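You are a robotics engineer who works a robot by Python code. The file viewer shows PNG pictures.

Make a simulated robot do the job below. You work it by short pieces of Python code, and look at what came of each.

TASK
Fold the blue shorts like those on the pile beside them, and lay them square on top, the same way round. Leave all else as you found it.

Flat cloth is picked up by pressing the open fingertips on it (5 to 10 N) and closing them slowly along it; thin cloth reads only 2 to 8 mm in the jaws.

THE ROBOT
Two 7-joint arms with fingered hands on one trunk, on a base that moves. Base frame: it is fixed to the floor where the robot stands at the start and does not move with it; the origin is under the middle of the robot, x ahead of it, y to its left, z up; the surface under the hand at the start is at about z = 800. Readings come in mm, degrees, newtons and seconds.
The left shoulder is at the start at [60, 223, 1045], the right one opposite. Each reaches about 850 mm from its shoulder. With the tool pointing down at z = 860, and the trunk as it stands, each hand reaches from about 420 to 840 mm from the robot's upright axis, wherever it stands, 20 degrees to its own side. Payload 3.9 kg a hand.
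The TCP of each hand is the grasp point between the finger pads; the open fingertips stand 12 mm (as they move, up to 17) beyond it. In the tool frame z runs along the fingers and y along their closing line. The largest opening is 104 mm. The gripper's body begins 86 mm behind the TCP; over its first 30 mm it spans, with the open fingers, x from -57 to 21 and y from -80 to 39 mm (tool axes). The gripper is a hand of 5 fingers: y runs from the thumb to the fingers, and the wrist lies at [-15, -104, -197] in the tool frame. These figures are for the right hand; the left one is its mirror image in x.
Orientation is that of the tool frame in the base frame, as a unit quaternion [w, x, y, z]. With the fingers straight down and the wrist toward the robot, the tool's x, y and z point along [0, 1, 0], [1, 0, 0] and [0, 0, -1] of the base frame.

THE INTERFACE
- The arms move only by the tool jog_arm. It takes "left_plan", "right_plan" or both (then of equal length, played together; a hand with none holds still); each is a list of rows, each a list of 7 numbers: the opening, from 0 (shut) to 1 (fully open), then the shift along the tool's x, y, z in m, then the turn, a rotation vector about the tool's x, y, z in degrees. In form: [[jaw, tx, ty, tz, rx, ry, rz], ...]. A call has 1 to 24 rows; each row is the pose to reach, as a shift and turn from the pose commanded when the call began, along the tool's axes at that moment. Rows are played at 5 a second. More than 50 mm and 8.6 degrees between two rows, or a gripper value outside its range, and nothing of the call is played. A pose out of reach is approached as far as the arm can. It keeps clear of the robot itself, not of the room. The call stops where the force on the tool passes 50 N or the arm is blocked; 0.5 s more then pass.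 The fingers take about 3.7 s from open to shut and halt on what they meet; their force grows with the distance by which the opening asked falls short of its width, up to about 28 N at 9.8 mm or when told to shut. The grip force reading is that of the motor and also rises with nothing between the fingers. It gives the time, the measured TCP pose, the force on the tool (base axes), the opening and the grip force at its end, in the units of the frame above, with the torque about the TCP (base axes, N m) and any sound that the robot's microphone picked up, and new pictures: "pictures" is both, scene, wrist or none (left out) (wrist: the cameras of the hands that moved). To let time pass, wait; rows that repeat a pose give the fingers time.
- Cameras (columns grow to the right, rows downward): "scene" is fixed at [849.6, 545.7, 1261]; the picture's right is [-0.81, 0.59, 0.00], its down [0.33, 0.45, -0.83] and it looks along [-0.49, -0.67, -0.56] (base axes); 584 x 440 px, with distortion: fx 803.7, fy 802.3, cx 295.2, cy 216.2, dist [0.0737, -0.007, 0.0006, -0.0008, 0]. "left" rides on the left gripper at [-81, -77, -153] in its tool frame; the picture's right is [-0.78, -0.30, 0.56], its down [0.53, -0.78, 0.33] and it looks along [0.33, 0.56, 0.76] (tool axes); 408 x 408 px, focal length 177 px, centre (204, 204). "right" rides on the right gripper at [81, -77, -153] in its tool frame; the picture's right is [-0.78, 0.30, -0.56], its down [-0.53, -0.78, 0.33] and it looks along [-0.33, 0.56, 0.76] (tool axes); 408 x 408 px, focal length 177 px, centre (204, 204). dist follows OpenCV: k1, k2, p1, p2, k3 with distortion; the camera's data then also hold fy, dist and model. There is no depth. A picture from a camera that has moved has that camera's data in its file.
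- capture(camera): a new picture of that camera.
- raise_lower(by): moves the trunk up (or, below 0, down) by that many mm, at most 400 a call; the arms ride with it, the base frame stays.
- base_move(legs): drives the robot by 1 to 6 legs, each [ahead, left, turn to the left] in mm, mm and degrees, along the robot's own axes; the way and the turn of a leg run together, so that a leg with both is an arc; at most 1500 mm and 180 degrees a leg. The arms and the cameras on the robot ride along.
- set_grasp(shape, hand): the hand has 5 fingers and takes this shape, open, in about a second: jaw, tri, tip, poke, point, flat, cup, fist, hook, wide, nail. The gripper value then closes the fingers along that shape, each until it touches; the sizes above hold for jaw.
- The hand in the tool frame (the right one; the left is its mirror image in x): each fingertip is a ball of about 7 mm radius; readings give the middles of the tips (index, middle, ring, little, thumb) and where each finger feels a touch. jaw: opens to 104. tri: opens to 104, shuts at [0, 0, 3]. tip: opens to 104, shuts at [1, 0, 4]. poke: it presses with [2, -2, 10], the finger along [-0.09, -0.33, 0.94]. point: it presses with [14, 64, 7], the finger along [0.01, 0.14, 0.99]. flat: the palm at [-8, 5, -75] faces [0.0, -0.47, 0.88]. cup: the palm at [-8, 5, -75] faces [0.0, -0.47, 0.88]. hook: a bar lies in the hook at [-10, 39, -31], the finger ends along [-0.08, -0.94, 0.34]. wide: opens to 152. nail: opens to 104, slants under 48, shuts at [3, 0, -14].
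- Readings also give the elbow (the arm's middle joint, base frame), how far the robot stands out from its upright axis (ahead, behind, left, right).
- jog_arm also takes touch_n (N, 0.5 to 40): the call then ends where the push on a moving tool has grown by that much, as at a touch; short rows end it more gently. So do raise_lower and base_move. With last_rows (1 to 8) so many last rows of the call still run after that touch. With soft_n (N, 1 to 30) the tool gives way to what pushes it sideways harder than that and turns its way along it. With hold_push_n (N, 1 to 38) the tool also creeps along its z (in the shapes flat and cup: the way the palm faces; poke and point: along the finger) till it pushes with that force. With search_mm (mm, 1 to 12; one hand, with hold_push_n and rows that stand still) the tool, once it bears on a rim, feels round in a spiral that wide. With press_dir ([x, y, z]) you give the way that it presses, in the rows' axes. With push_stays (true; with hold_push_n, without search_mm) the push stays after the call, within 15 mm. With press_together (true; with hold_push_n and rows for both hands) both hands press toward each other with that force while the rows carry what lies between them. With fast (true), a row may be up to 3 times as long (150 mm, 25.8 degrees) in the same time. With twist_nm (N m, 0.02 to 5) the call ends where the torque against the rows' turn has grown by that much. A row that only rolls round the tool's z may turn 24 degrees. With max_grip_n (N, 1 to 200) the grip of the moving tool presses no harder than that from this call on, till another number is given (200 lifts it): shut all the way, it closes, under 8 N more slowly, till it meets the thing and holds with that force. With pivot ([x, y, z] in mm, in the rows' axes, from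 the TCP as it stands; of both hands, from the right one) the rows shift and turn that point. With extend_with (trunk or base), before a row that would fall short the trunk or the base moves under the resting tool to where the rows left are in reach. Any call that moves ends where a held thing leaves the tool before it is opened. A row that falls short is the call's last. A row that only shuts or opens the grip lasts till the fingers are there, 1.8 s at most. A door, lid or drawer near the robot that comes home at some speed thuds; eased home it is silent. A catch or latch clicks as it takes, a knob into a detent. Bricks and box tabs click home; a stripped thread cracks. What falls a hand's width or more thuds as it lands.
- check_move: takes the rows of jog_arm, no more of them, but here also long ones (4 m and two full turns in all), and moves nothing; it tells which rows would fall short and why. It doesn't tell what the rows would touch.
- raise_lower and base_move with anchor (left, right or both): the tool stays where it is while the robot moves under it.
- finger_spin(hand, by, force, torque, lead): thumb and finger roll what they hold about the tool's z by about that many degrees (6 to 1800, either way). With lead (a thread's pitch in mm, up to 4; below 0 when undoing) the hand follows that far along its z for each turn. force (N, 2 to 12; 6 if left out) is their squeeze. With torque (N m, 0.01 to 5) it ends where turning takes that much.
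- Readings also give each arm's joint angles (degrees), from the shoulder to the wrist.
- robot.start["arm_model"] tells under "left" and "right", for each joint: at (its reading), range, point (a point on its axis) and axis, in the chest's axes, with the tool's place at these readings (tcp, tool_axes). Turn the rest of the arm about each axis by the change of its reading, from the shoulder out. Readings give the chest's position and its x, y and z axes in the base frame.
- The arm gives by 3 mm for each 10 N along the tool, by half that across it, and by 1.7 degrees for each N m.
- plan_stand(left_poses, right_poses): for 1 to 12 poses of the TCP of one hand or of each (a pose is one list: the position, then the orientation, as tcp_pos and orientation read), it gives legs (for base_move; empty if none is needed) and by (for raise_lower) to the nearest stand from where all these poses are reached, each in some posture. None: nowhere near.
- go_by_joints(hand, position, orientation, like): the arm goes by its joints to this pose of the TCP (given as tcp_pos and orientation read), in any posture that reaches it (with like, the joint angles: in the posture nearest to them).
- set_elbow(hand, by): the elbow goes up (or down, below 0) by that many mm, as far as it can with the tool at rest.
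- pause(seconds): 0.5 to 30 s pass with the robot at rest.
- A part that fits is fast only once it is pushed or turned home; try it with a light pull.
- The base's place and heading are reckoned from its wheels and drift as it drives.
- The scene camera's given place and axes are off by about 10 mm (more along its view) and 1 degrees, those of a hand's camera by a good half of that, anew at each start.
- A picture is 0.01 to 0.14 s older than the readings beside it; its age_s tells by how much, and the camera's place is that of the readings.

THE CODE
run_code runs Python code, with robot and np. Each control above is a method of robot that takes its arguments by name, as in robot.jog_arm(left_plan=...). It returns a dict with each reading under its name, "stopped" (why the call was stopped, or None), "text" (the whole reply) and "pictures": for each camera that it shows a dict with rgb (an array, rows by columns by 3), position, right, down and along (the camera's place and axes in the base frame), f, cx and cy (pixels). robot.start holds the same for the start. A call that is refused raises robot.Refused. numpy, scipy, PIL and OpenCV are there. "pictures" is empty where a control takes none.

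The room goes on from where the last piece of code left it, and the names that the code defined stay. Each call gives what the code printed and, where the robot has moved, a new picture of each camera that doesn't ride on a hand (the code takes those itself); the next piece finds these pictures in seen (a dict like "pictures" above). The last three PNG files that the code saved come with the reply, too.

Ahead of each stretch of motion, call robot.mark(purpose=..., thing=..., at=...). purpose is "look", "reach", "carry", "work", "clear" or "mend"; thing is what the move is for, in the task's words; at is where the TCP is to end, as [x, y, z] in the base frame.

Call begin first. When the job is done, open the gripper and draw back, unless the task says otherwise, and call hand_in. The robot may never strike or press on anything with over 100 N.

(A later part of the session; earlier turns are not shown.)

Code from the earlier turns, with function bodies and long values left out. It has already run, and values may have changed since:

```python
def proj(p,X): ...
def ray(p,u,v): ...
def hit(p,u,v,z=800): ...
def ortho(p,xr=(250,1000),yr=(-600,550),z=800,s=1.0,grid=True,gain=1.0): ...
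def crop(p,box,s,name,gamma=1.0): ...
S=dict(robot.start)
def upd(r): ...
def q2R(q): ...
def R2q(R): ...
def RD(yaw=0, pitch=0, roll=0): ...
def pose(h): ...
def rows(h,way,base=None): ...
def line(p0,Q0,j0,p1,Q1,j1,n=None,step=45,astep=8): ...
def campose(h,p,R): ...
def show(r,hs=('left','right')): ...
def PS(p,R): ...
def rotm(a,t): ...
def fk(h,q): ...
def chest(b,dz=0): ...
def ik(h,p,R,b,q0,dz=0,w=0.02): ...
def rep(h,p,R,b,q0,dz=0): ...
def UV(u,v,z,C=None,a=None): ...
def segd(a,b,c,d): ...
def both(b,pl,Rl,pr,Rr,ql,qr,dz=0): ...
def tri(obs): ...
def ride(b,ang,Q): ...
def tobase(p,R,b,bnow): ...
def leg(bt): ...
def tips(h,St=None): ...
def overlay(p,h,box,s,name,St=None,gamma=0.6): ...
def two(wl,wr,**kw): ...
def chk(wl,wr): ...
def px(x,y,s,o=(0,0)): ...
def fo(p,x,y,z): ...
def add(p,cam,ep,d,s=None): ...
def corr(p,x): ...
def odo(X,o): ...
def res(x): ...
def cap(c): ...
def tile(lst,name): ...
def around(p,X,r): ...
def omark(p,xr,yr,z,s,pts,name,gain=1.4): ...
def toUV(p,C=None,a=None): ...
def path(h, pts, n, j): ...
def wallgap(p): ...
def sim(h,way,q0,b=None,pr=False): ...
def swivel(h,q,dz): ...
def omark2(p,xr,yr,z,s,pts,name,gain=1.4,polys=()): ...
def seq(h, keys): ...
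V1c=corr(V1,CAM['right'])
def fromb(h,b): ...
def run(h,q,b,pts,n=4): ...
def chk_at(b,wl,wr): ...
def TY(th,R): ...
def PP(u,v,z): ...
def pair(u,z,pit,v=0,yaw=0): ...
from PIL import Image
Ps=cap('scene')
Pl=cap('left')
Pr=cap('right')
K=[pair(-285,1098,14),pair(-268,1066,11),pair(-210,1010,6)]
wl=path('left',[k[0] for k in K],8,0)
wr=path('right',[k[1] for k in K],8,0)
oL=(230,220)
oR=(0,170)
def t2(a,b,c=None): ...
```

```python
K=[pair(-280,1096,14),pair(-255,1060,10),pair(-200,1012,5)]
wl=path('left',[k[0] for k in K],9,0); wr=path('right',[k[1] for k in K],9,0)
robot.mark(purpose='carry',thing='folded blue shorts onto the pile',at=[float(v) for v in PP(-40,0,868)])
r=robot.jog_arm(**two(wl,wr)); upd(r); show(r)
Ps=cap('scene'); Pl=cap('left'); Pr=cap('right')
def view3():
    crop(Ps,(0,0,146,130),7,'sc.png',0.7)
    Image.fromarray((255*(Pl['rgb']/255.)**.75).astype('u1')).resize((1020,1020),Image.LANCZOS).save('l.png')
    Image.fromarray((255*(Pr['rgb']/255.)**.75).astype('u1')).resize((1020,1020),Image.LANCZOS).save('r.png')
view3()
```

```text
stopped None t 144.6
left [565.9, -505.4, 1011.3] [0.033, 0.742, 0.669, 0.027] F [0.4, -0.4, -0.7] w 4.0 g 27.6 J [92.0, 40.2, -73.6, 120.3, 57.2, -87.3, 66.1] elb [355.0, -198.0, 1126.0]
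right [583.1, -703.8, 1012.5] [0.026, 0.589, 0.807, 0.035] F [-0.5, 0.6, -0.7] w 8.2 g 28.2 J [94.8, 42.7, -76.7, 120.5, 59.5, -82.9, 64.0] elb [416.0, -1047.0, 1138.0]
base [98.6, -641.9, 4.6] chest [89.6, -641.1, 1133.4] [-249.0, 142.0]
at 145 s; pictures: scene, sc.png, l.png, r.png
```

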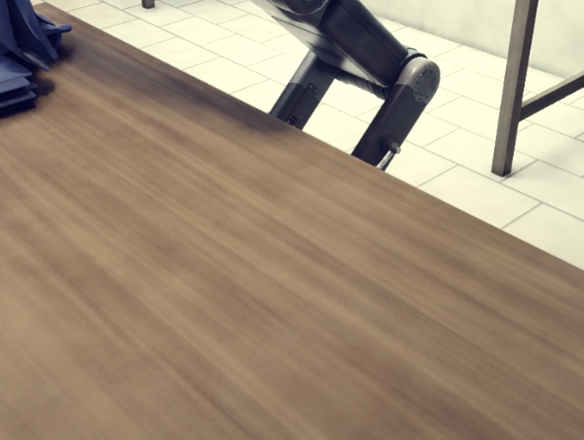

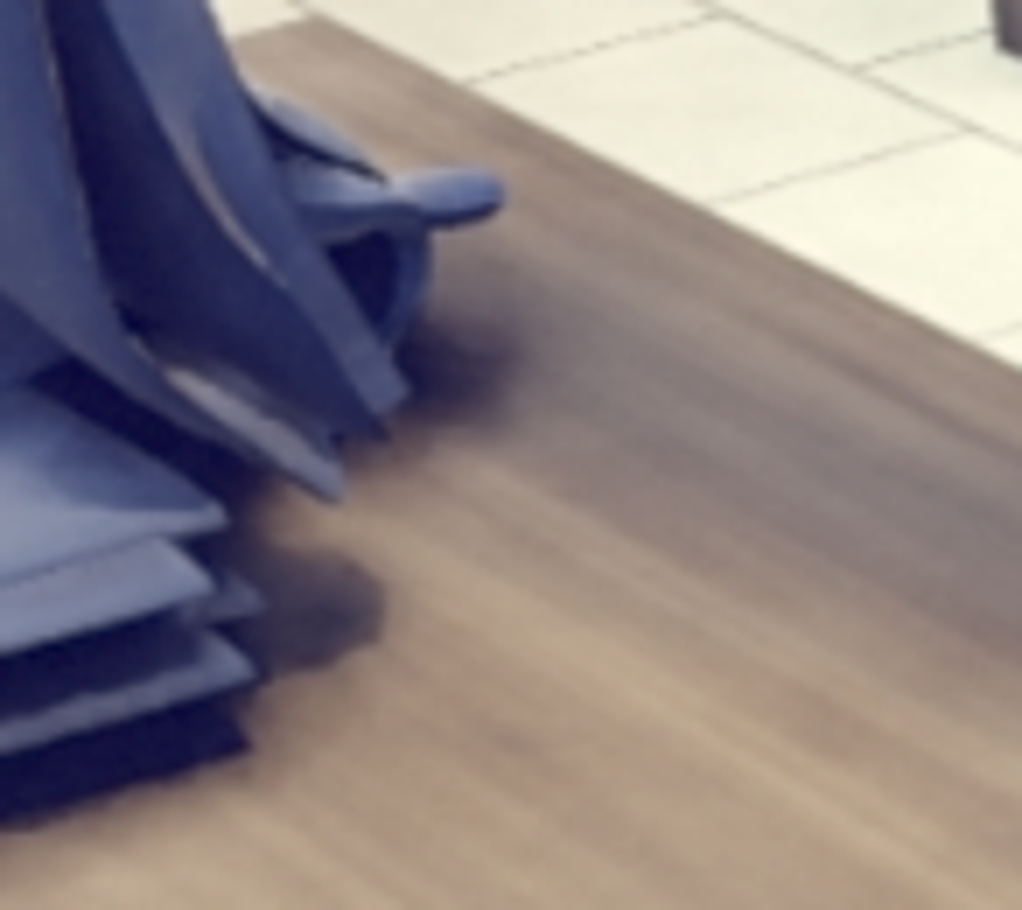

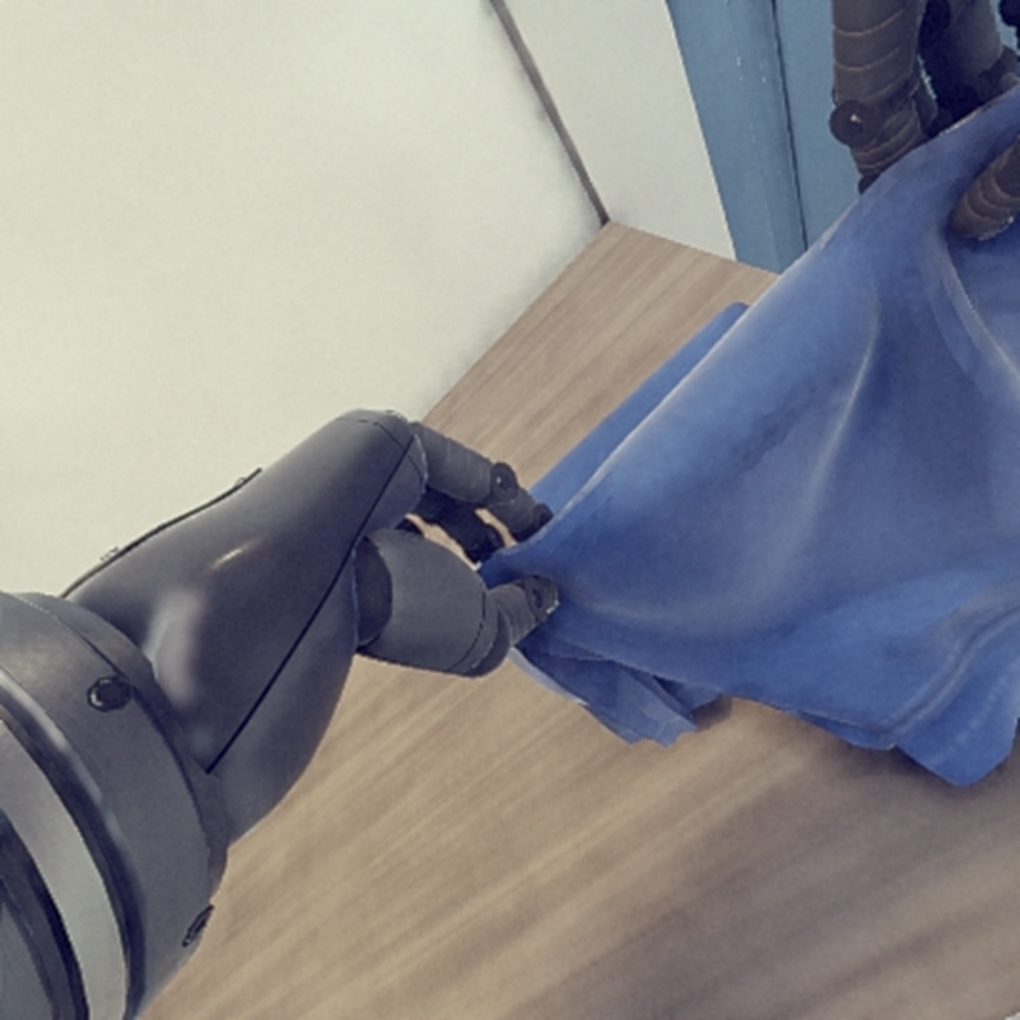

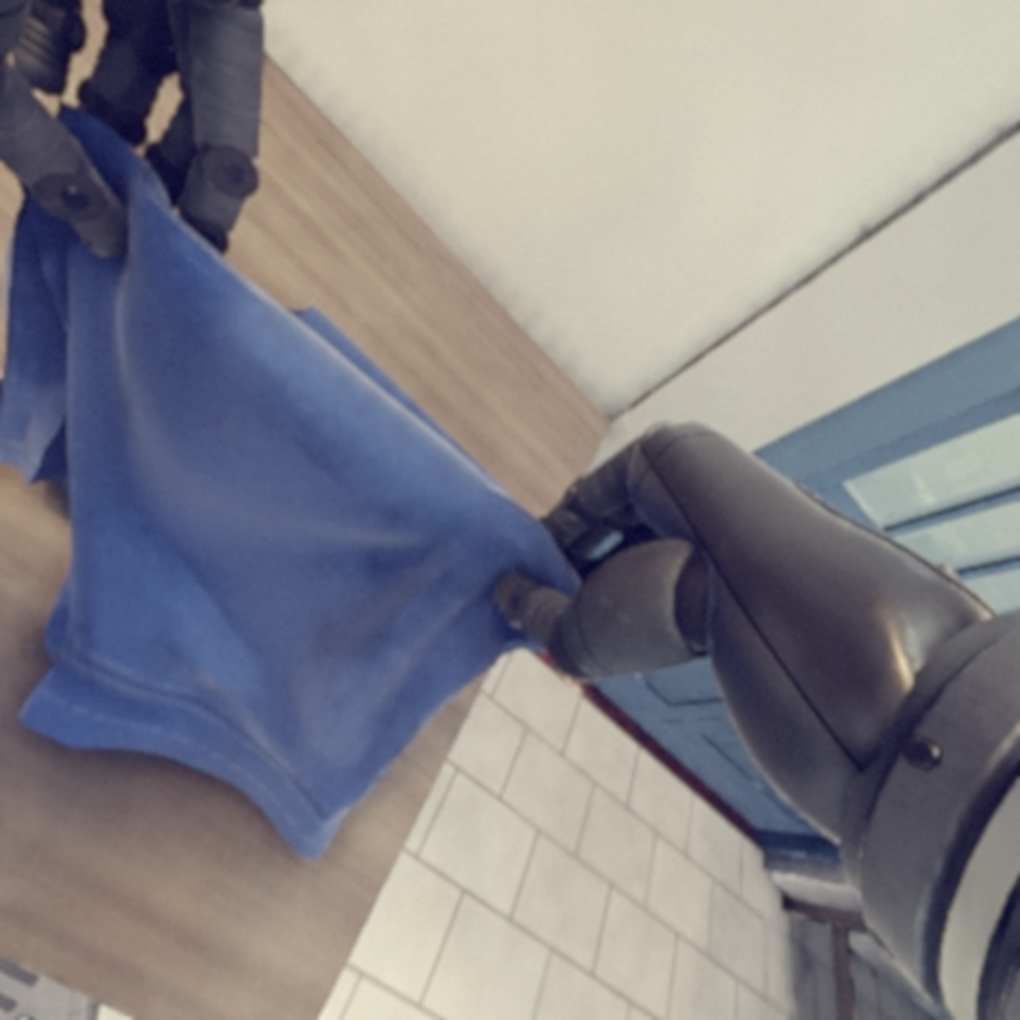

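```python
print('pg',np.round(hit(Pl,*px(738,303,2.5),840)),'pf',np.round(hit(Pr,*px(314,308,2.5),840)))
print('edge',np.round(hit(Pl,*px(530,490,2.5),840)),np.round(hit(Pr,*px(420,410,2.5),840)))
X=tri([(Pl,px(962,785,2.5)),(Pr,px(22,715,2.5))]);print('waist L',np.round(X),proj(Ps,X)[0]*7)
X=tri([(Pl,px(668,745,2.5)),(Pr,px(30,482,2.5))]);print('hem',np.round(X),proj(Ps,X)[0]*7)
for z in (835,850,865): print(np.round(hit(Pr,*px(312,856,2.5),z)))
PG=[(760,-450),(786,-729),(517,-753),(499,-558),(566,-548),(556,-454),(760,-450)]
omark2(Pl,(400,860),(-850,-380),840,2,[],'l.png',gain=1.3,polys=[PG])
omark2(Pr,(400,860),(-850,-380),840,2,[],'r.png',gain=1.3,polys=[PG])
omark2(V1c,(400,860),(-850,-380),840,2,[],'v.png',gain=1.3,polys=[PG])
```

```text
pg [ 787. -726.  840.] pf [ 766. -446.  840.]
edge [ 770. -477.  840.] [ 780. -575.  840.]
waist L [ 451. -596.  845.] [440.6 135.6]
hem [ 533. -457.  760.] [405.3 849.4]
[ 481. -752.  835.]
[ 481. -747.  850.]
[ 480. -743.  865.]
at 145 s; pictures: l.png, r.png, v.png
```

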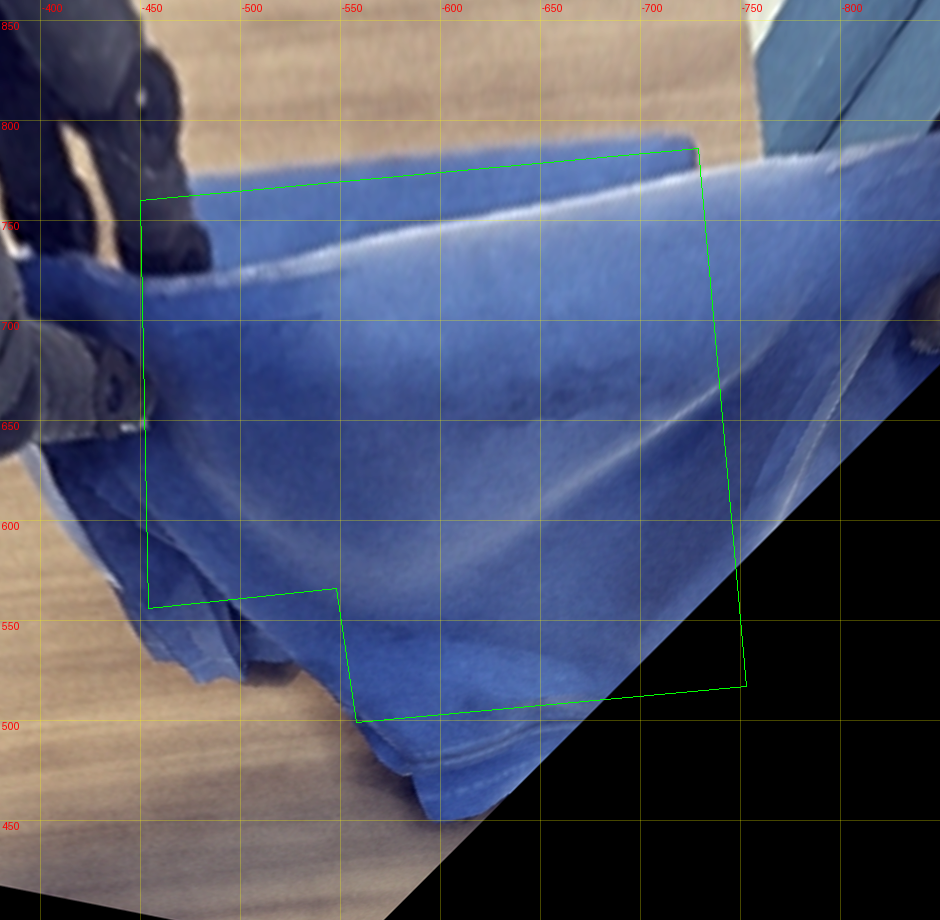

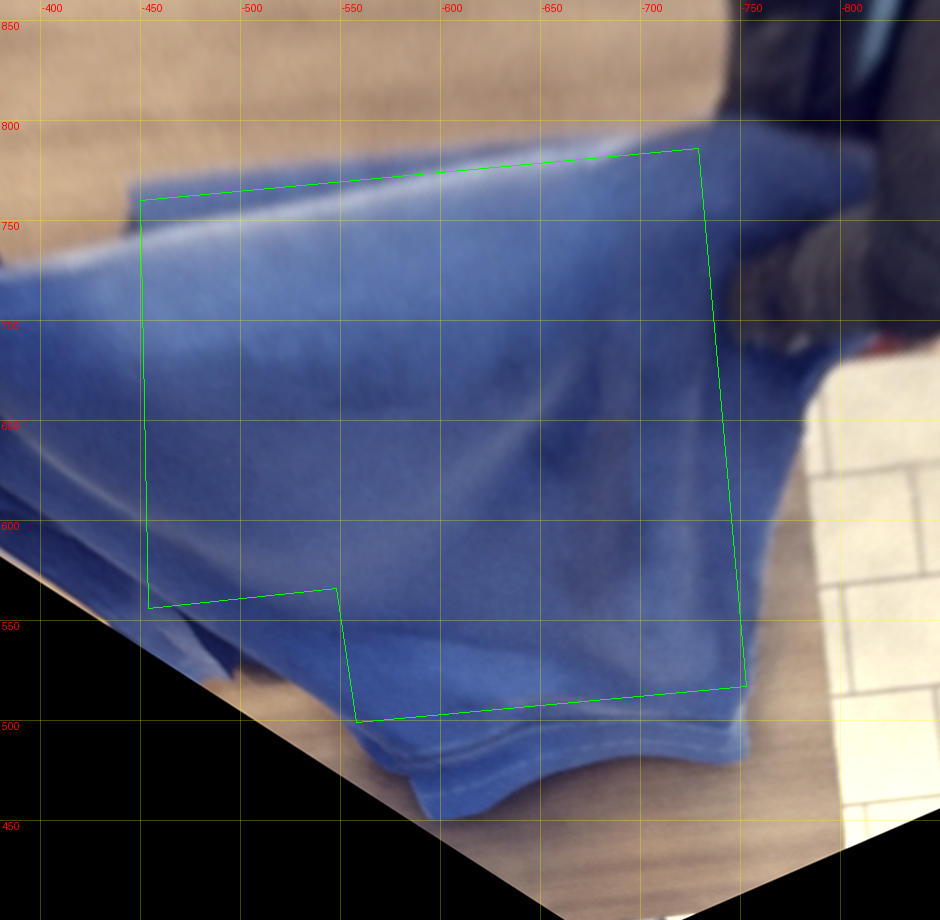

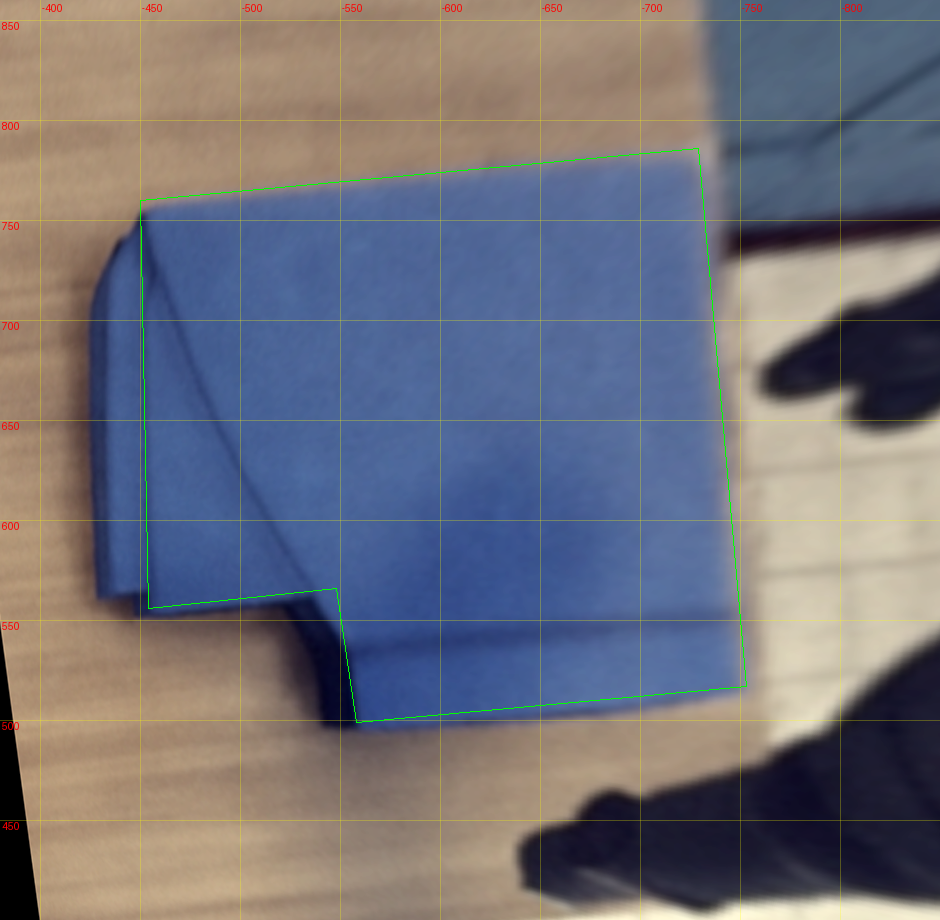

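```python
PC=np.array([778.,-587.]); PA=5.0
K=[pair(-120,935,-5),pair(-48,876,-18)]
wl=path('left',[k[0] for k in K],11,0); wr=path('right',[k[1] for k in K],11,0)
if chk(wl,wr):
    r=robot.jog_arm(**two(wl,wr)); upd(r); show(r)
    Ps=cap('scene'); Pl=cap('left'); Pr=cap('right'); view3()
```

```text
['every row is in reach']
stopped None t 147.4
left [721.7, -493.1, 877.1] [-0.116, 0.734, 0.661, -0.103] F [-1.4, -0.1, 0.1] w 3.8 g 28.1 J [85.1, 15.4, -77.2, 55.5, 67.6, -76.4, 28.8] elb [420.0, -322.0, 1086.0]
right [738.7, -689.6, 876.2] [-0.089, 0.579, 0.801, -0.125] F [-1.4, 0.4, 0.1] w 7.2 g 27.9 J [86.8, 16.5, -81.2, 55.5, 71.9, -73.7, 25.8] elb [468.0, -908.0, 1094.0]
base [98.6, -641.9, 4.6] chest [90.5, -641.1, 1134.4] [-249.0, 142.0]
at 147 s; pictures: scene, sc.png, l.png, r.png
```

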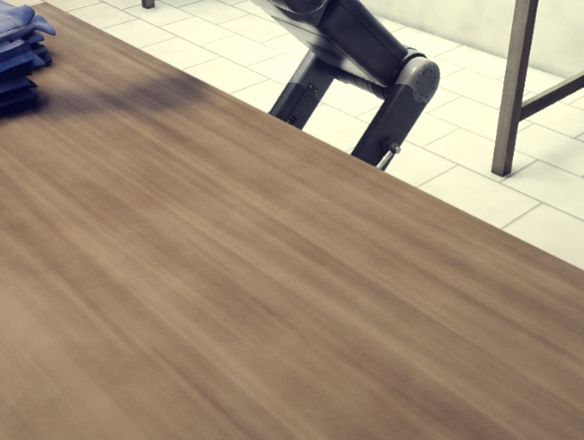

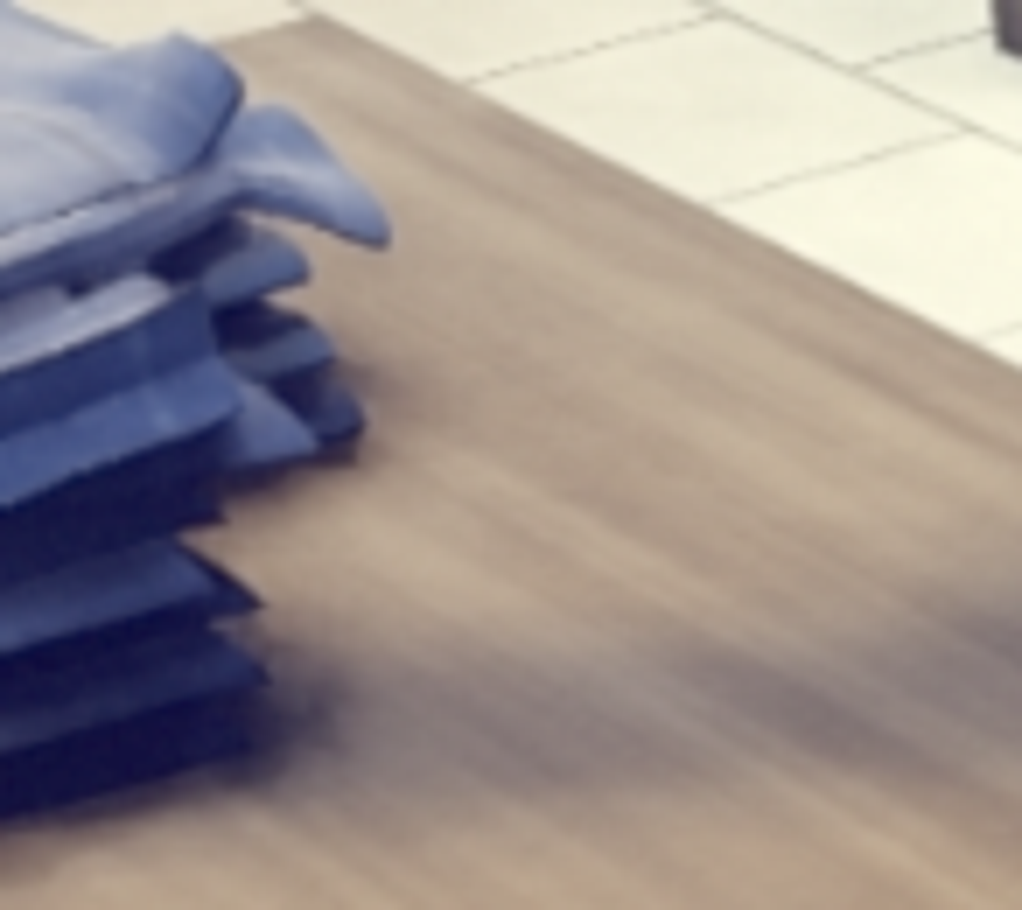

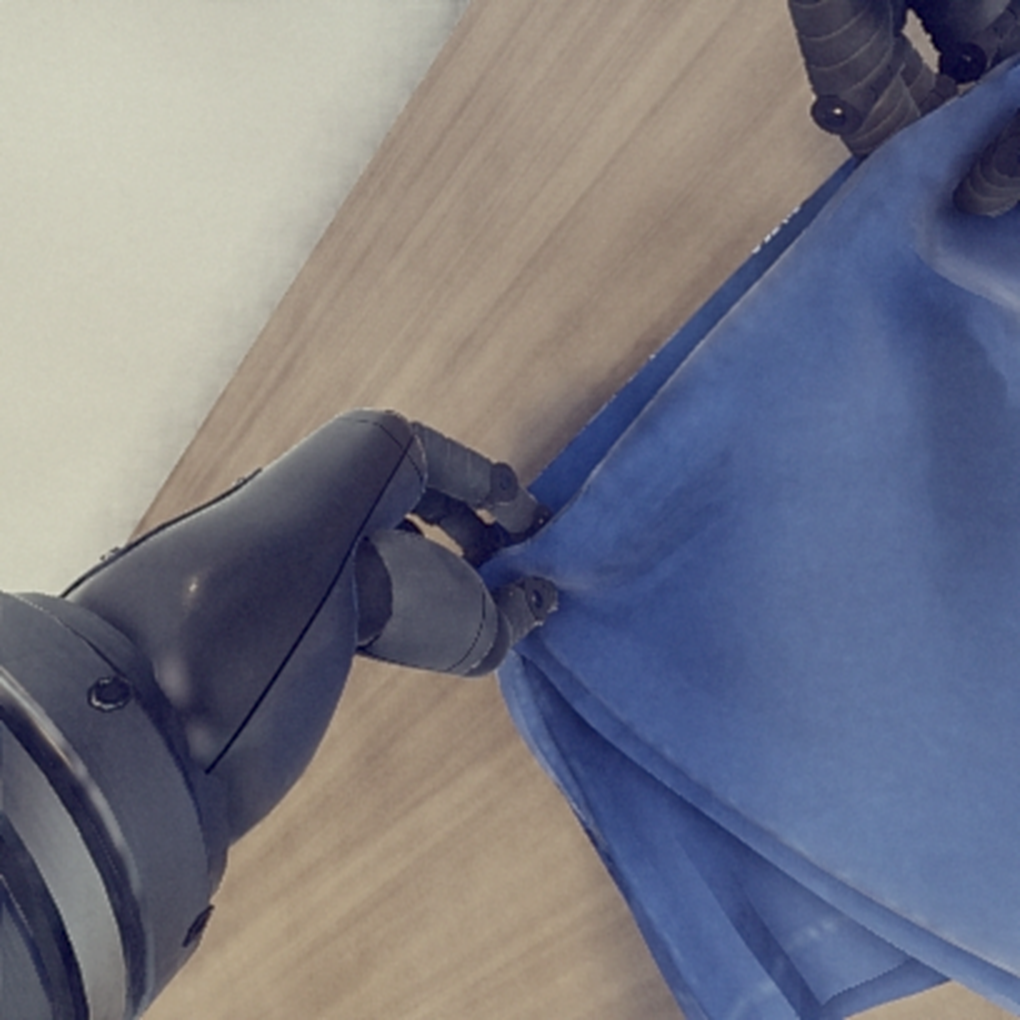

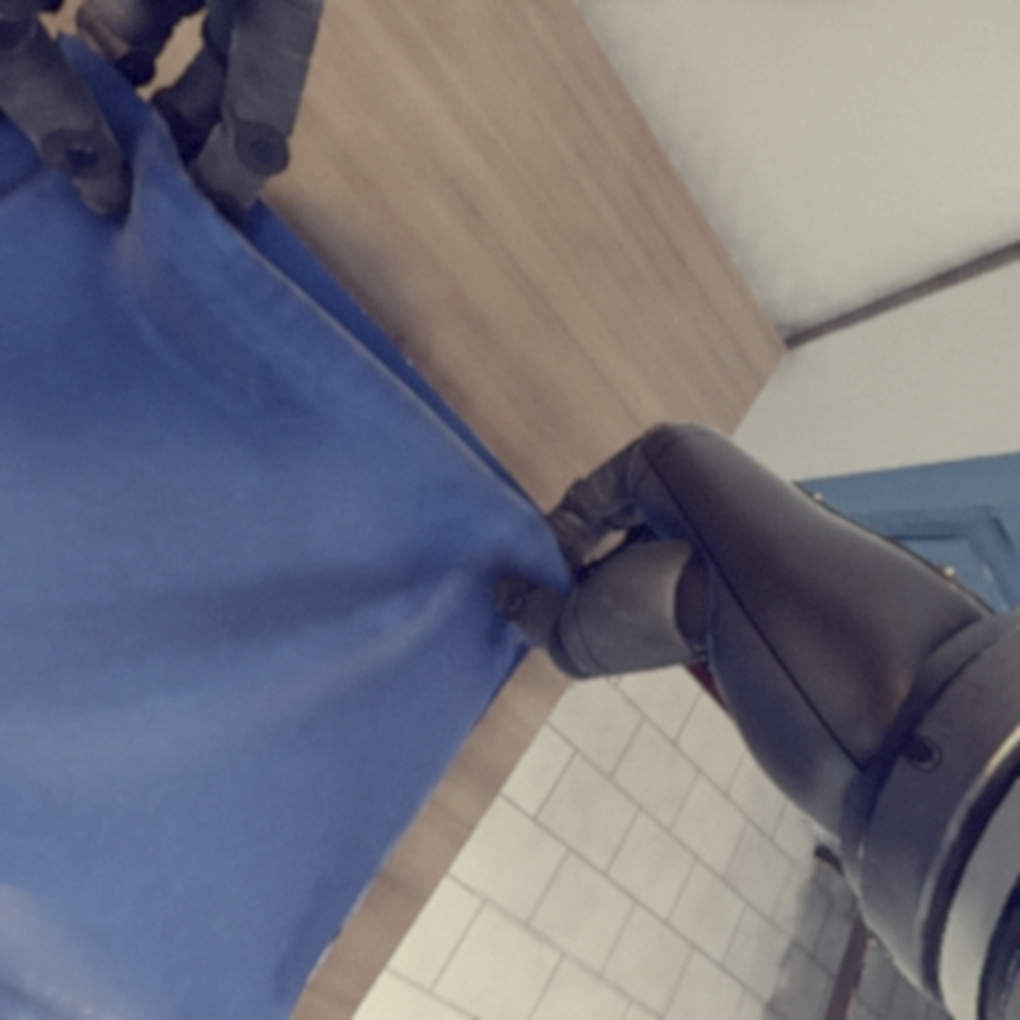

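```python
PG=[(766,-447),(791,-727),(521,-751),(503,-557),(570,-547),(560,-452),(766,-447)]
omark2(Pl,(450,860),(-800,-380),855,2.3,[],'l.png',gain=1.3,polys=[PG])
omark2(Pr,(450,860),(-800,-380),855,2.3,[],'r.png',gain=1.3,polys=[PG])
for nm,uv in dict(wl_in=(388,240),wl_pile=(305,272),wl_top=(243,95),wl_top2=(190,170),hem_a=(238,402),hem_b=(316,447),hem_c=(198,285),hem_pile=(225,518)).items():
    print(nm,[np.round(hit(Ps,*px(*uv,7),z)) for z in (836,845,855,870)])
for z in (840,850,860): print(z,np.round(hit(Pl,*px(823,1005,2.5),z)))
crop(Ps,(0,0,80,120),9,'sc.png',0.6)
```

```text
wl_in [array([ 475., -572.,  836.]), array([ 483., -548.,  845.]), array([ 492., -522.,  855.]), array([ 505., -483.,  870.])]
wl_pile [array([ 495., -565.,  836.]), array([ 503., -541.,  845.]), array([ 511., -516.,  855.]), array([ 524., -477.,  870.])]
wl_top [array([ 466., -671.,  836.]), array([ 474., -646.,  845.]), array([ 483., -618.,  855.]), array([ 497., -575.,  870.])]
wl_top2 [array([ 492., -634.,  836.]), array([ 500., -609.,  845.]), array([ 509., -582.,  855.]), array([ 521., -541.,  870.])]
hem_a [array([ 532., -508.,  836.]), array([ 539., -486.,  845.]), array([ 546., -461.,  855.]), array([ 557., -424.,  870.])]
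hem_b [array([ 528., -478.,  836.]), array([ 535., -457.,  845.]), array([ 543., -433.,  855.]), array([ 554., -397.,  870.])]
hem_c [array([ 515., -570.,  836.]), array([ 522., -547.,  845.]), array([ 530., -521.,  855.]), array([ 542., -482.,  870.])]
hem_pile [array([ 554., -456.,  836.]), array([ 561., -435.,  845.]), array([ 568., -412.,  855.]), array([ 578., -377.,  870.])]
840 [ 543. -490.  840.]
850 [ 550. -494.  850.]
860 [ 557. -497.  860.]
at 147 s; pictures: l.png, r.png, sc.png
```

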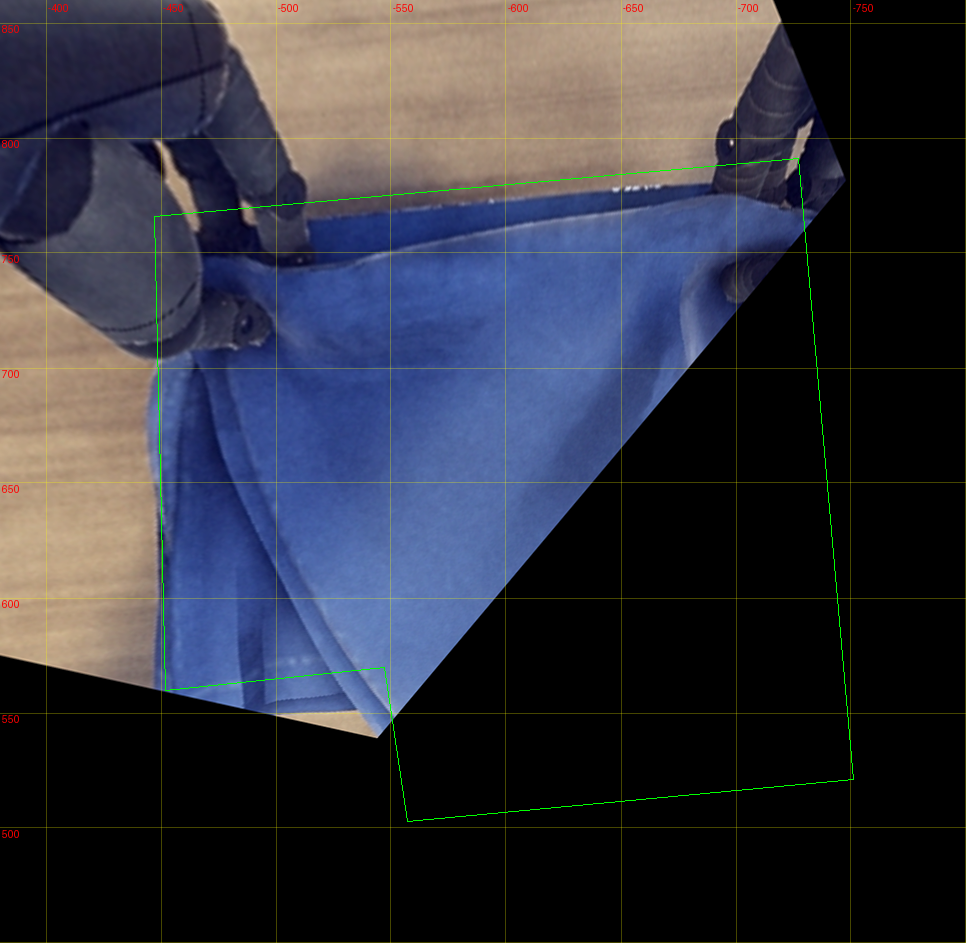

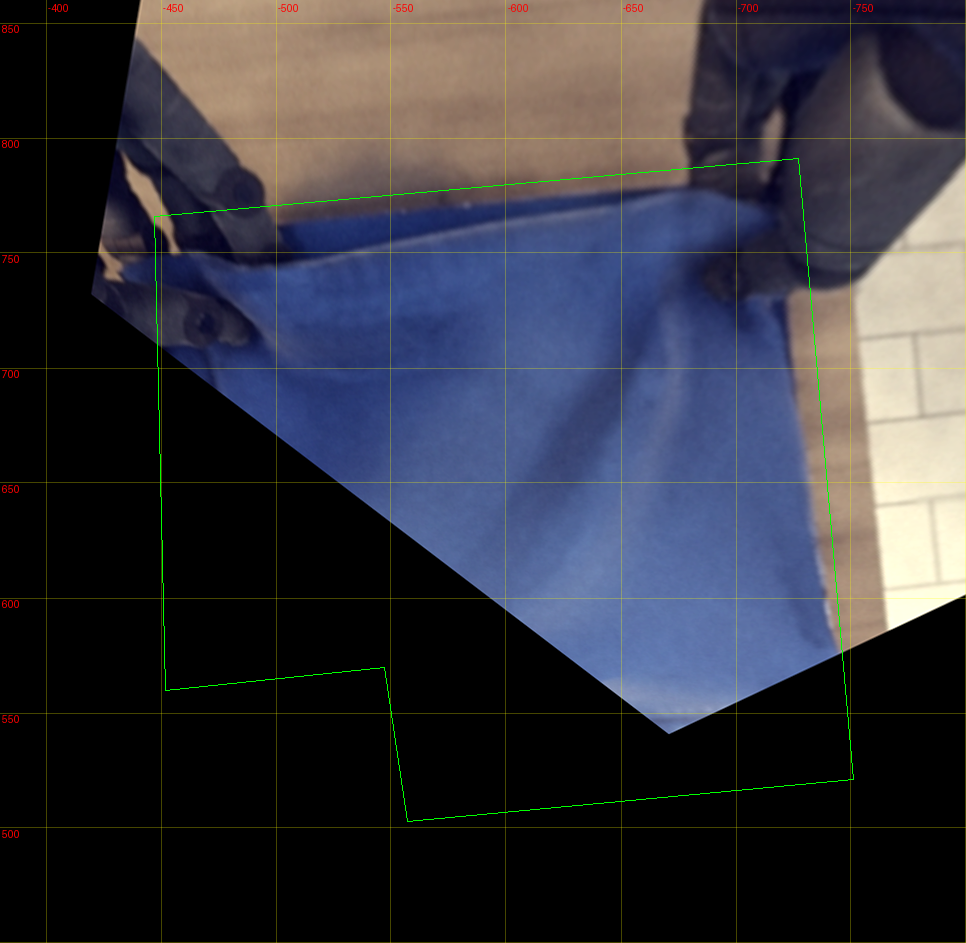

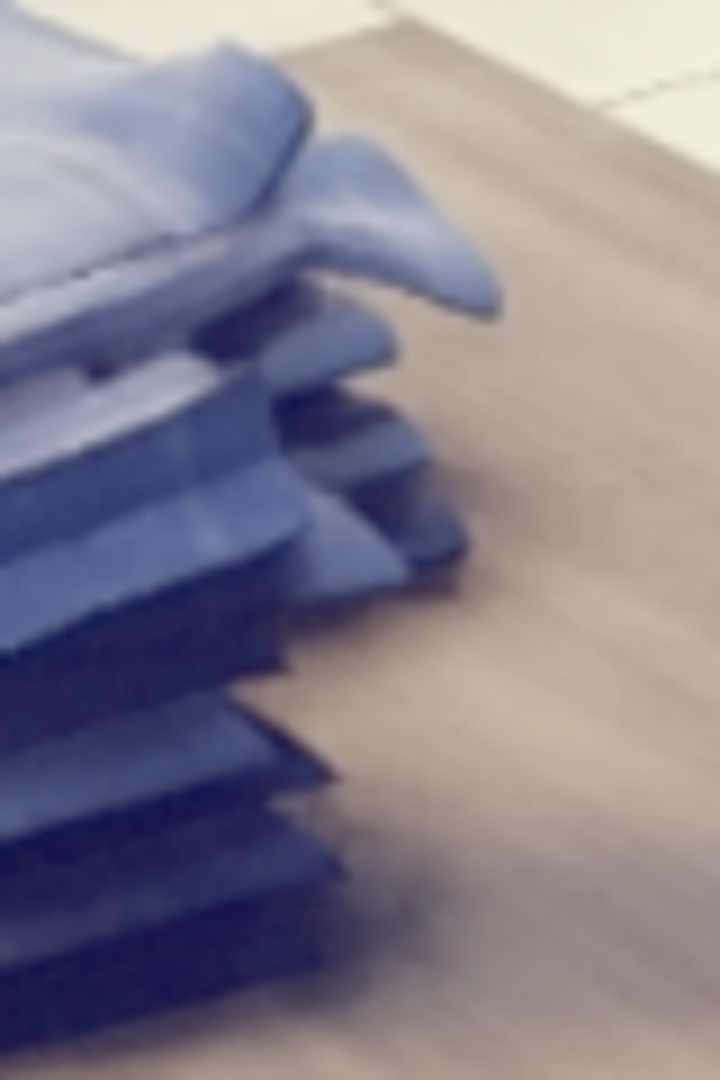

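```python
A=pair(-34,870,-20,v=-1,yaw=-1.0); A=((A[0][0]+[2,0,0],A[0][1]),(A[1][0]-[1,0,0],A[1][1]))
wl=seq('left',[(*A[0],0,3)]); wr=seq('right',[(*A[1],0,3)])
B=pair(-8,900,-18); C=pair(-15,1000,-10)
wl2=[(*A[0],0.45)]+line(*A[0],0.45,*B[0],0.6,n=3)+line(*B[0],0.6,*C[0],0.7,n=4)
wr2=[(*A[1],0.45)]+line(*A[1],0.45,*B[1],0.6,n=3)+line(*B[1],0.6,*C[1],0.7,n=4)
if chk(wl+wl2,wr+wr2):
    robot.mark(purpose='carry',thing='folded blue shorts onto the pile',at=[float(v) for v in PP(-34,0,870)])
    r=robot.jog_arm(**two(wl,wr)); upd(r); show(r)
    Ps=cap('scene'); Pl=cap('left'); Pr=cap('right')
    omark2(Pl,(450,860),(-800,-380),850,2.3,[],'l.png',gain=1.3,polys=[PG])
    omark2(Pr,(450,860),(-800,-380),850,2.3,[],'r.png',gain=1.3,polys=[PG])
    crop(Ps,(0,0,80,120),9,'sc.png',0.6)
```

```text
['every row is in reach']
stopped None t 148.6
left [737.5, -491.3, 870.1] [-0.13, 0.738, 0.652, -0.116] F [-1.7, -0.5, 0.5] w 3.8 g 28.2 J [85.7, 9.7, -76.4, 42.6, 69.6, -75.8, 20.4] elb [428.0, -353.0, 1088.0]
right [751.4, -690.2, 870.4] [-0.106, 0.586, 0.791, -0.141] F [-1.5, 0.5, 0.8] w 7.2 g 27.6 J [87.1, 11.4, -80.6, 44.2, 73.6, -74.7, 20.7] elb [471.0, -879.0, 1095.0]
base [98.6, -641.9, 4.6] chest [90.3, -641.1, 1134.4] [-249.0, 142.0]
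at 149 s; pictures: scene, l.png, r.png, sc.png
```

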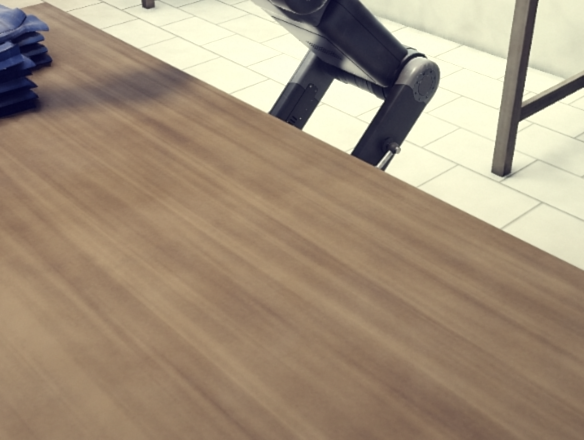

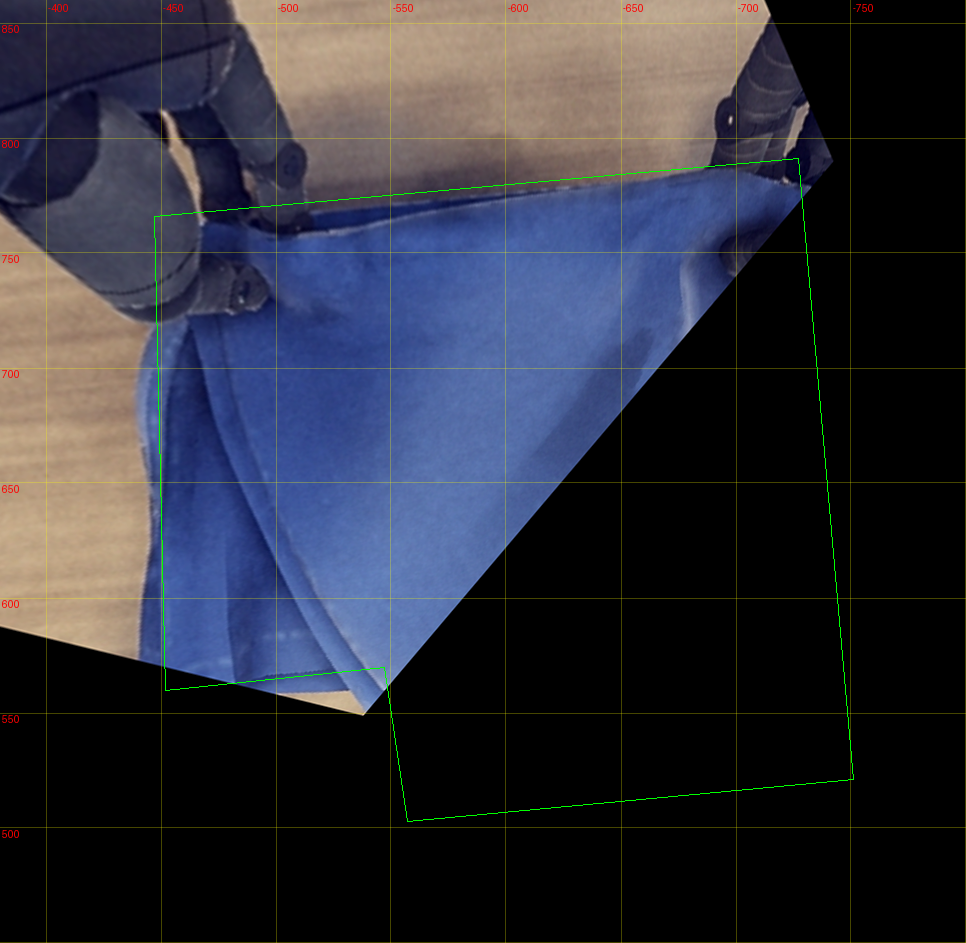

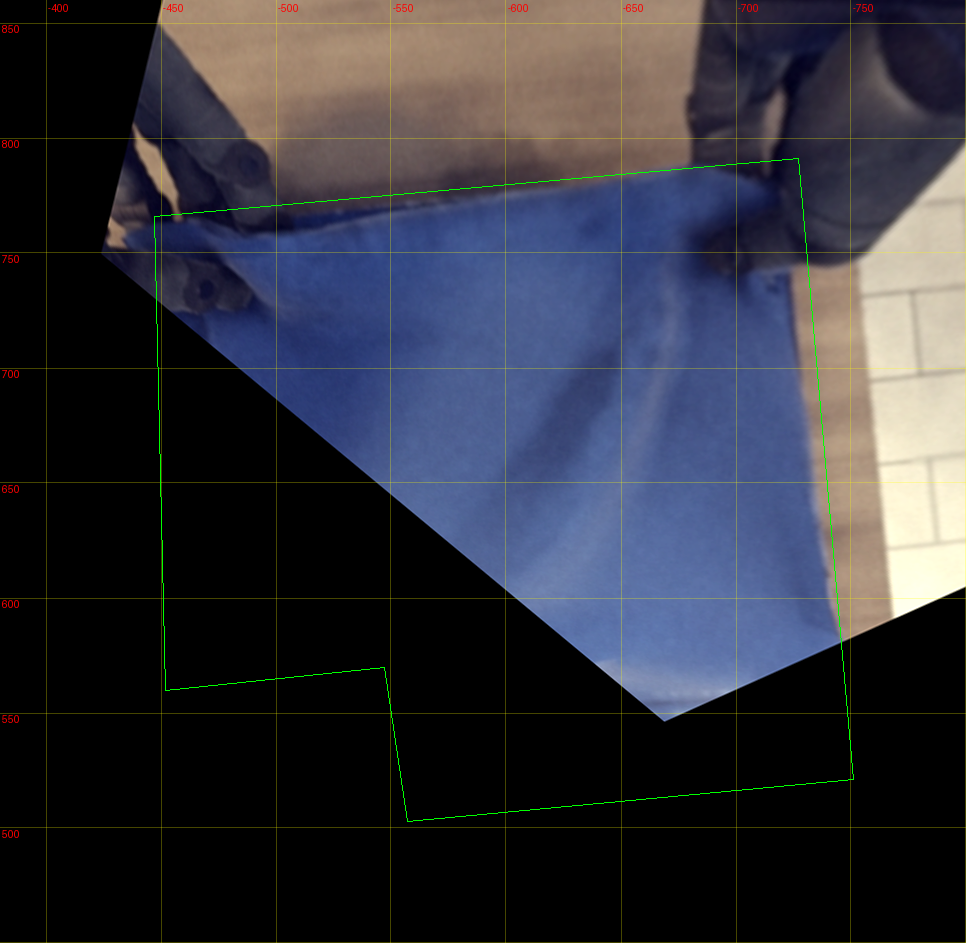

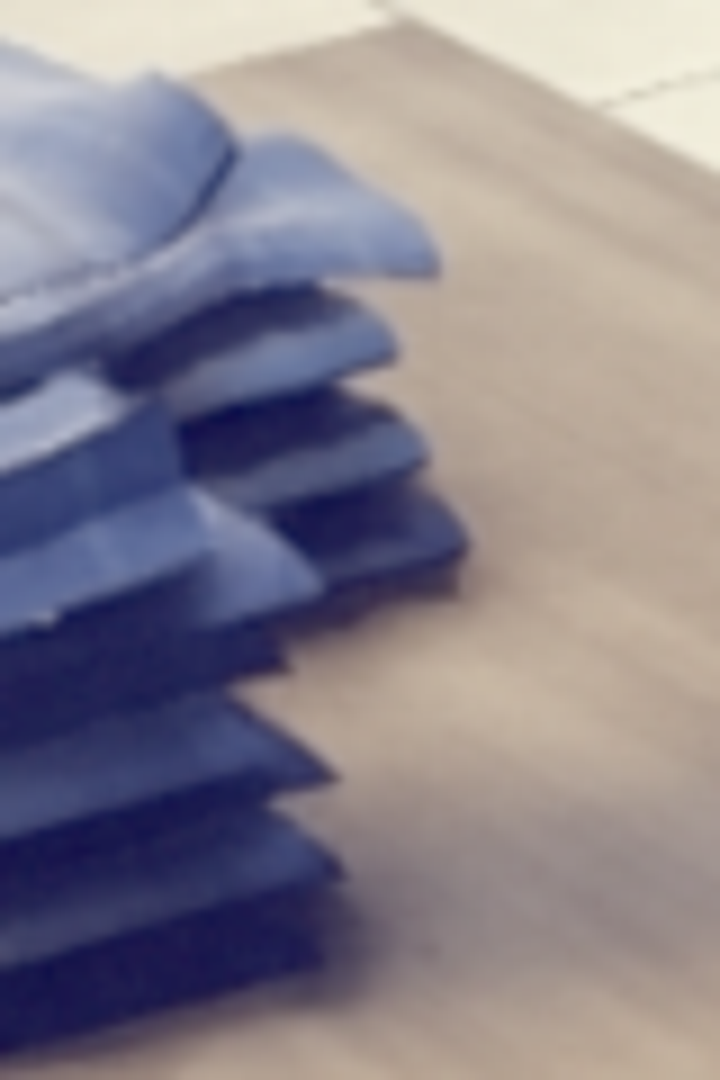

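```python
pl,Ql=pose('left'); pr,Qr=pose('right')
B=pair(-8,902,-18); C=pair(-25,1000,-12)
wl2=[(pl,Ql,0.45)]+line(pl,Ql,0.45,*B[0],0.6,n=3)+line(*B[0],0.6,*C[0],0.7,n=4)
wr2=[(pr,Qr,0.45)]+line(pr,Qr,0.45,*B[1],0.6,n=3)+line(*B[1],0.6,*C[1],0.7,n=4)
if chk(wl2,wr2):
    robot.mark(purpose='clear',thing='folded blue shorts on the pile',at=[float(v) for v in PP(-25,0,1000)])
    r=robot.jog_arm(**two(wl2,wr2)); upd(r); show(r); S['_jleft']=S['_jright']=0.7
    Ps=cap('scene'); Pl=cap('left'); Pr=cap('right'); view3()
```

```text
['every row is in reach']
stopped None t 152.2
left [743.8, -491.1, 1000.1] [-0.079, 0.739, 0.665, -0.07] F [-0.5, -0.1, 0.1] w 72.0 g 0.0 J [96.1, 14.5, -74.5, 53.2, 70.3, -81.5, 26.6] elb [424.1, -326.0, 1148.0]
right [761.5, -688.4, 999.4] [-0.064, 0.584, 0.805, -0.084] F [-0.1, 0.2, 0.0] w 73.2 g 0.0 J [97.6, 15.8, -78.2, 52.9, 75.1, -79.0, 23.5] elb [470.0, -904.0, 1155.0]
base [98.6, -641.9, 4.6] chest [91.0, -641.1, 1134.1] [-249.0, 142.0]
at 152 s; pictures: scene, sc.png, l.png, r.png
```

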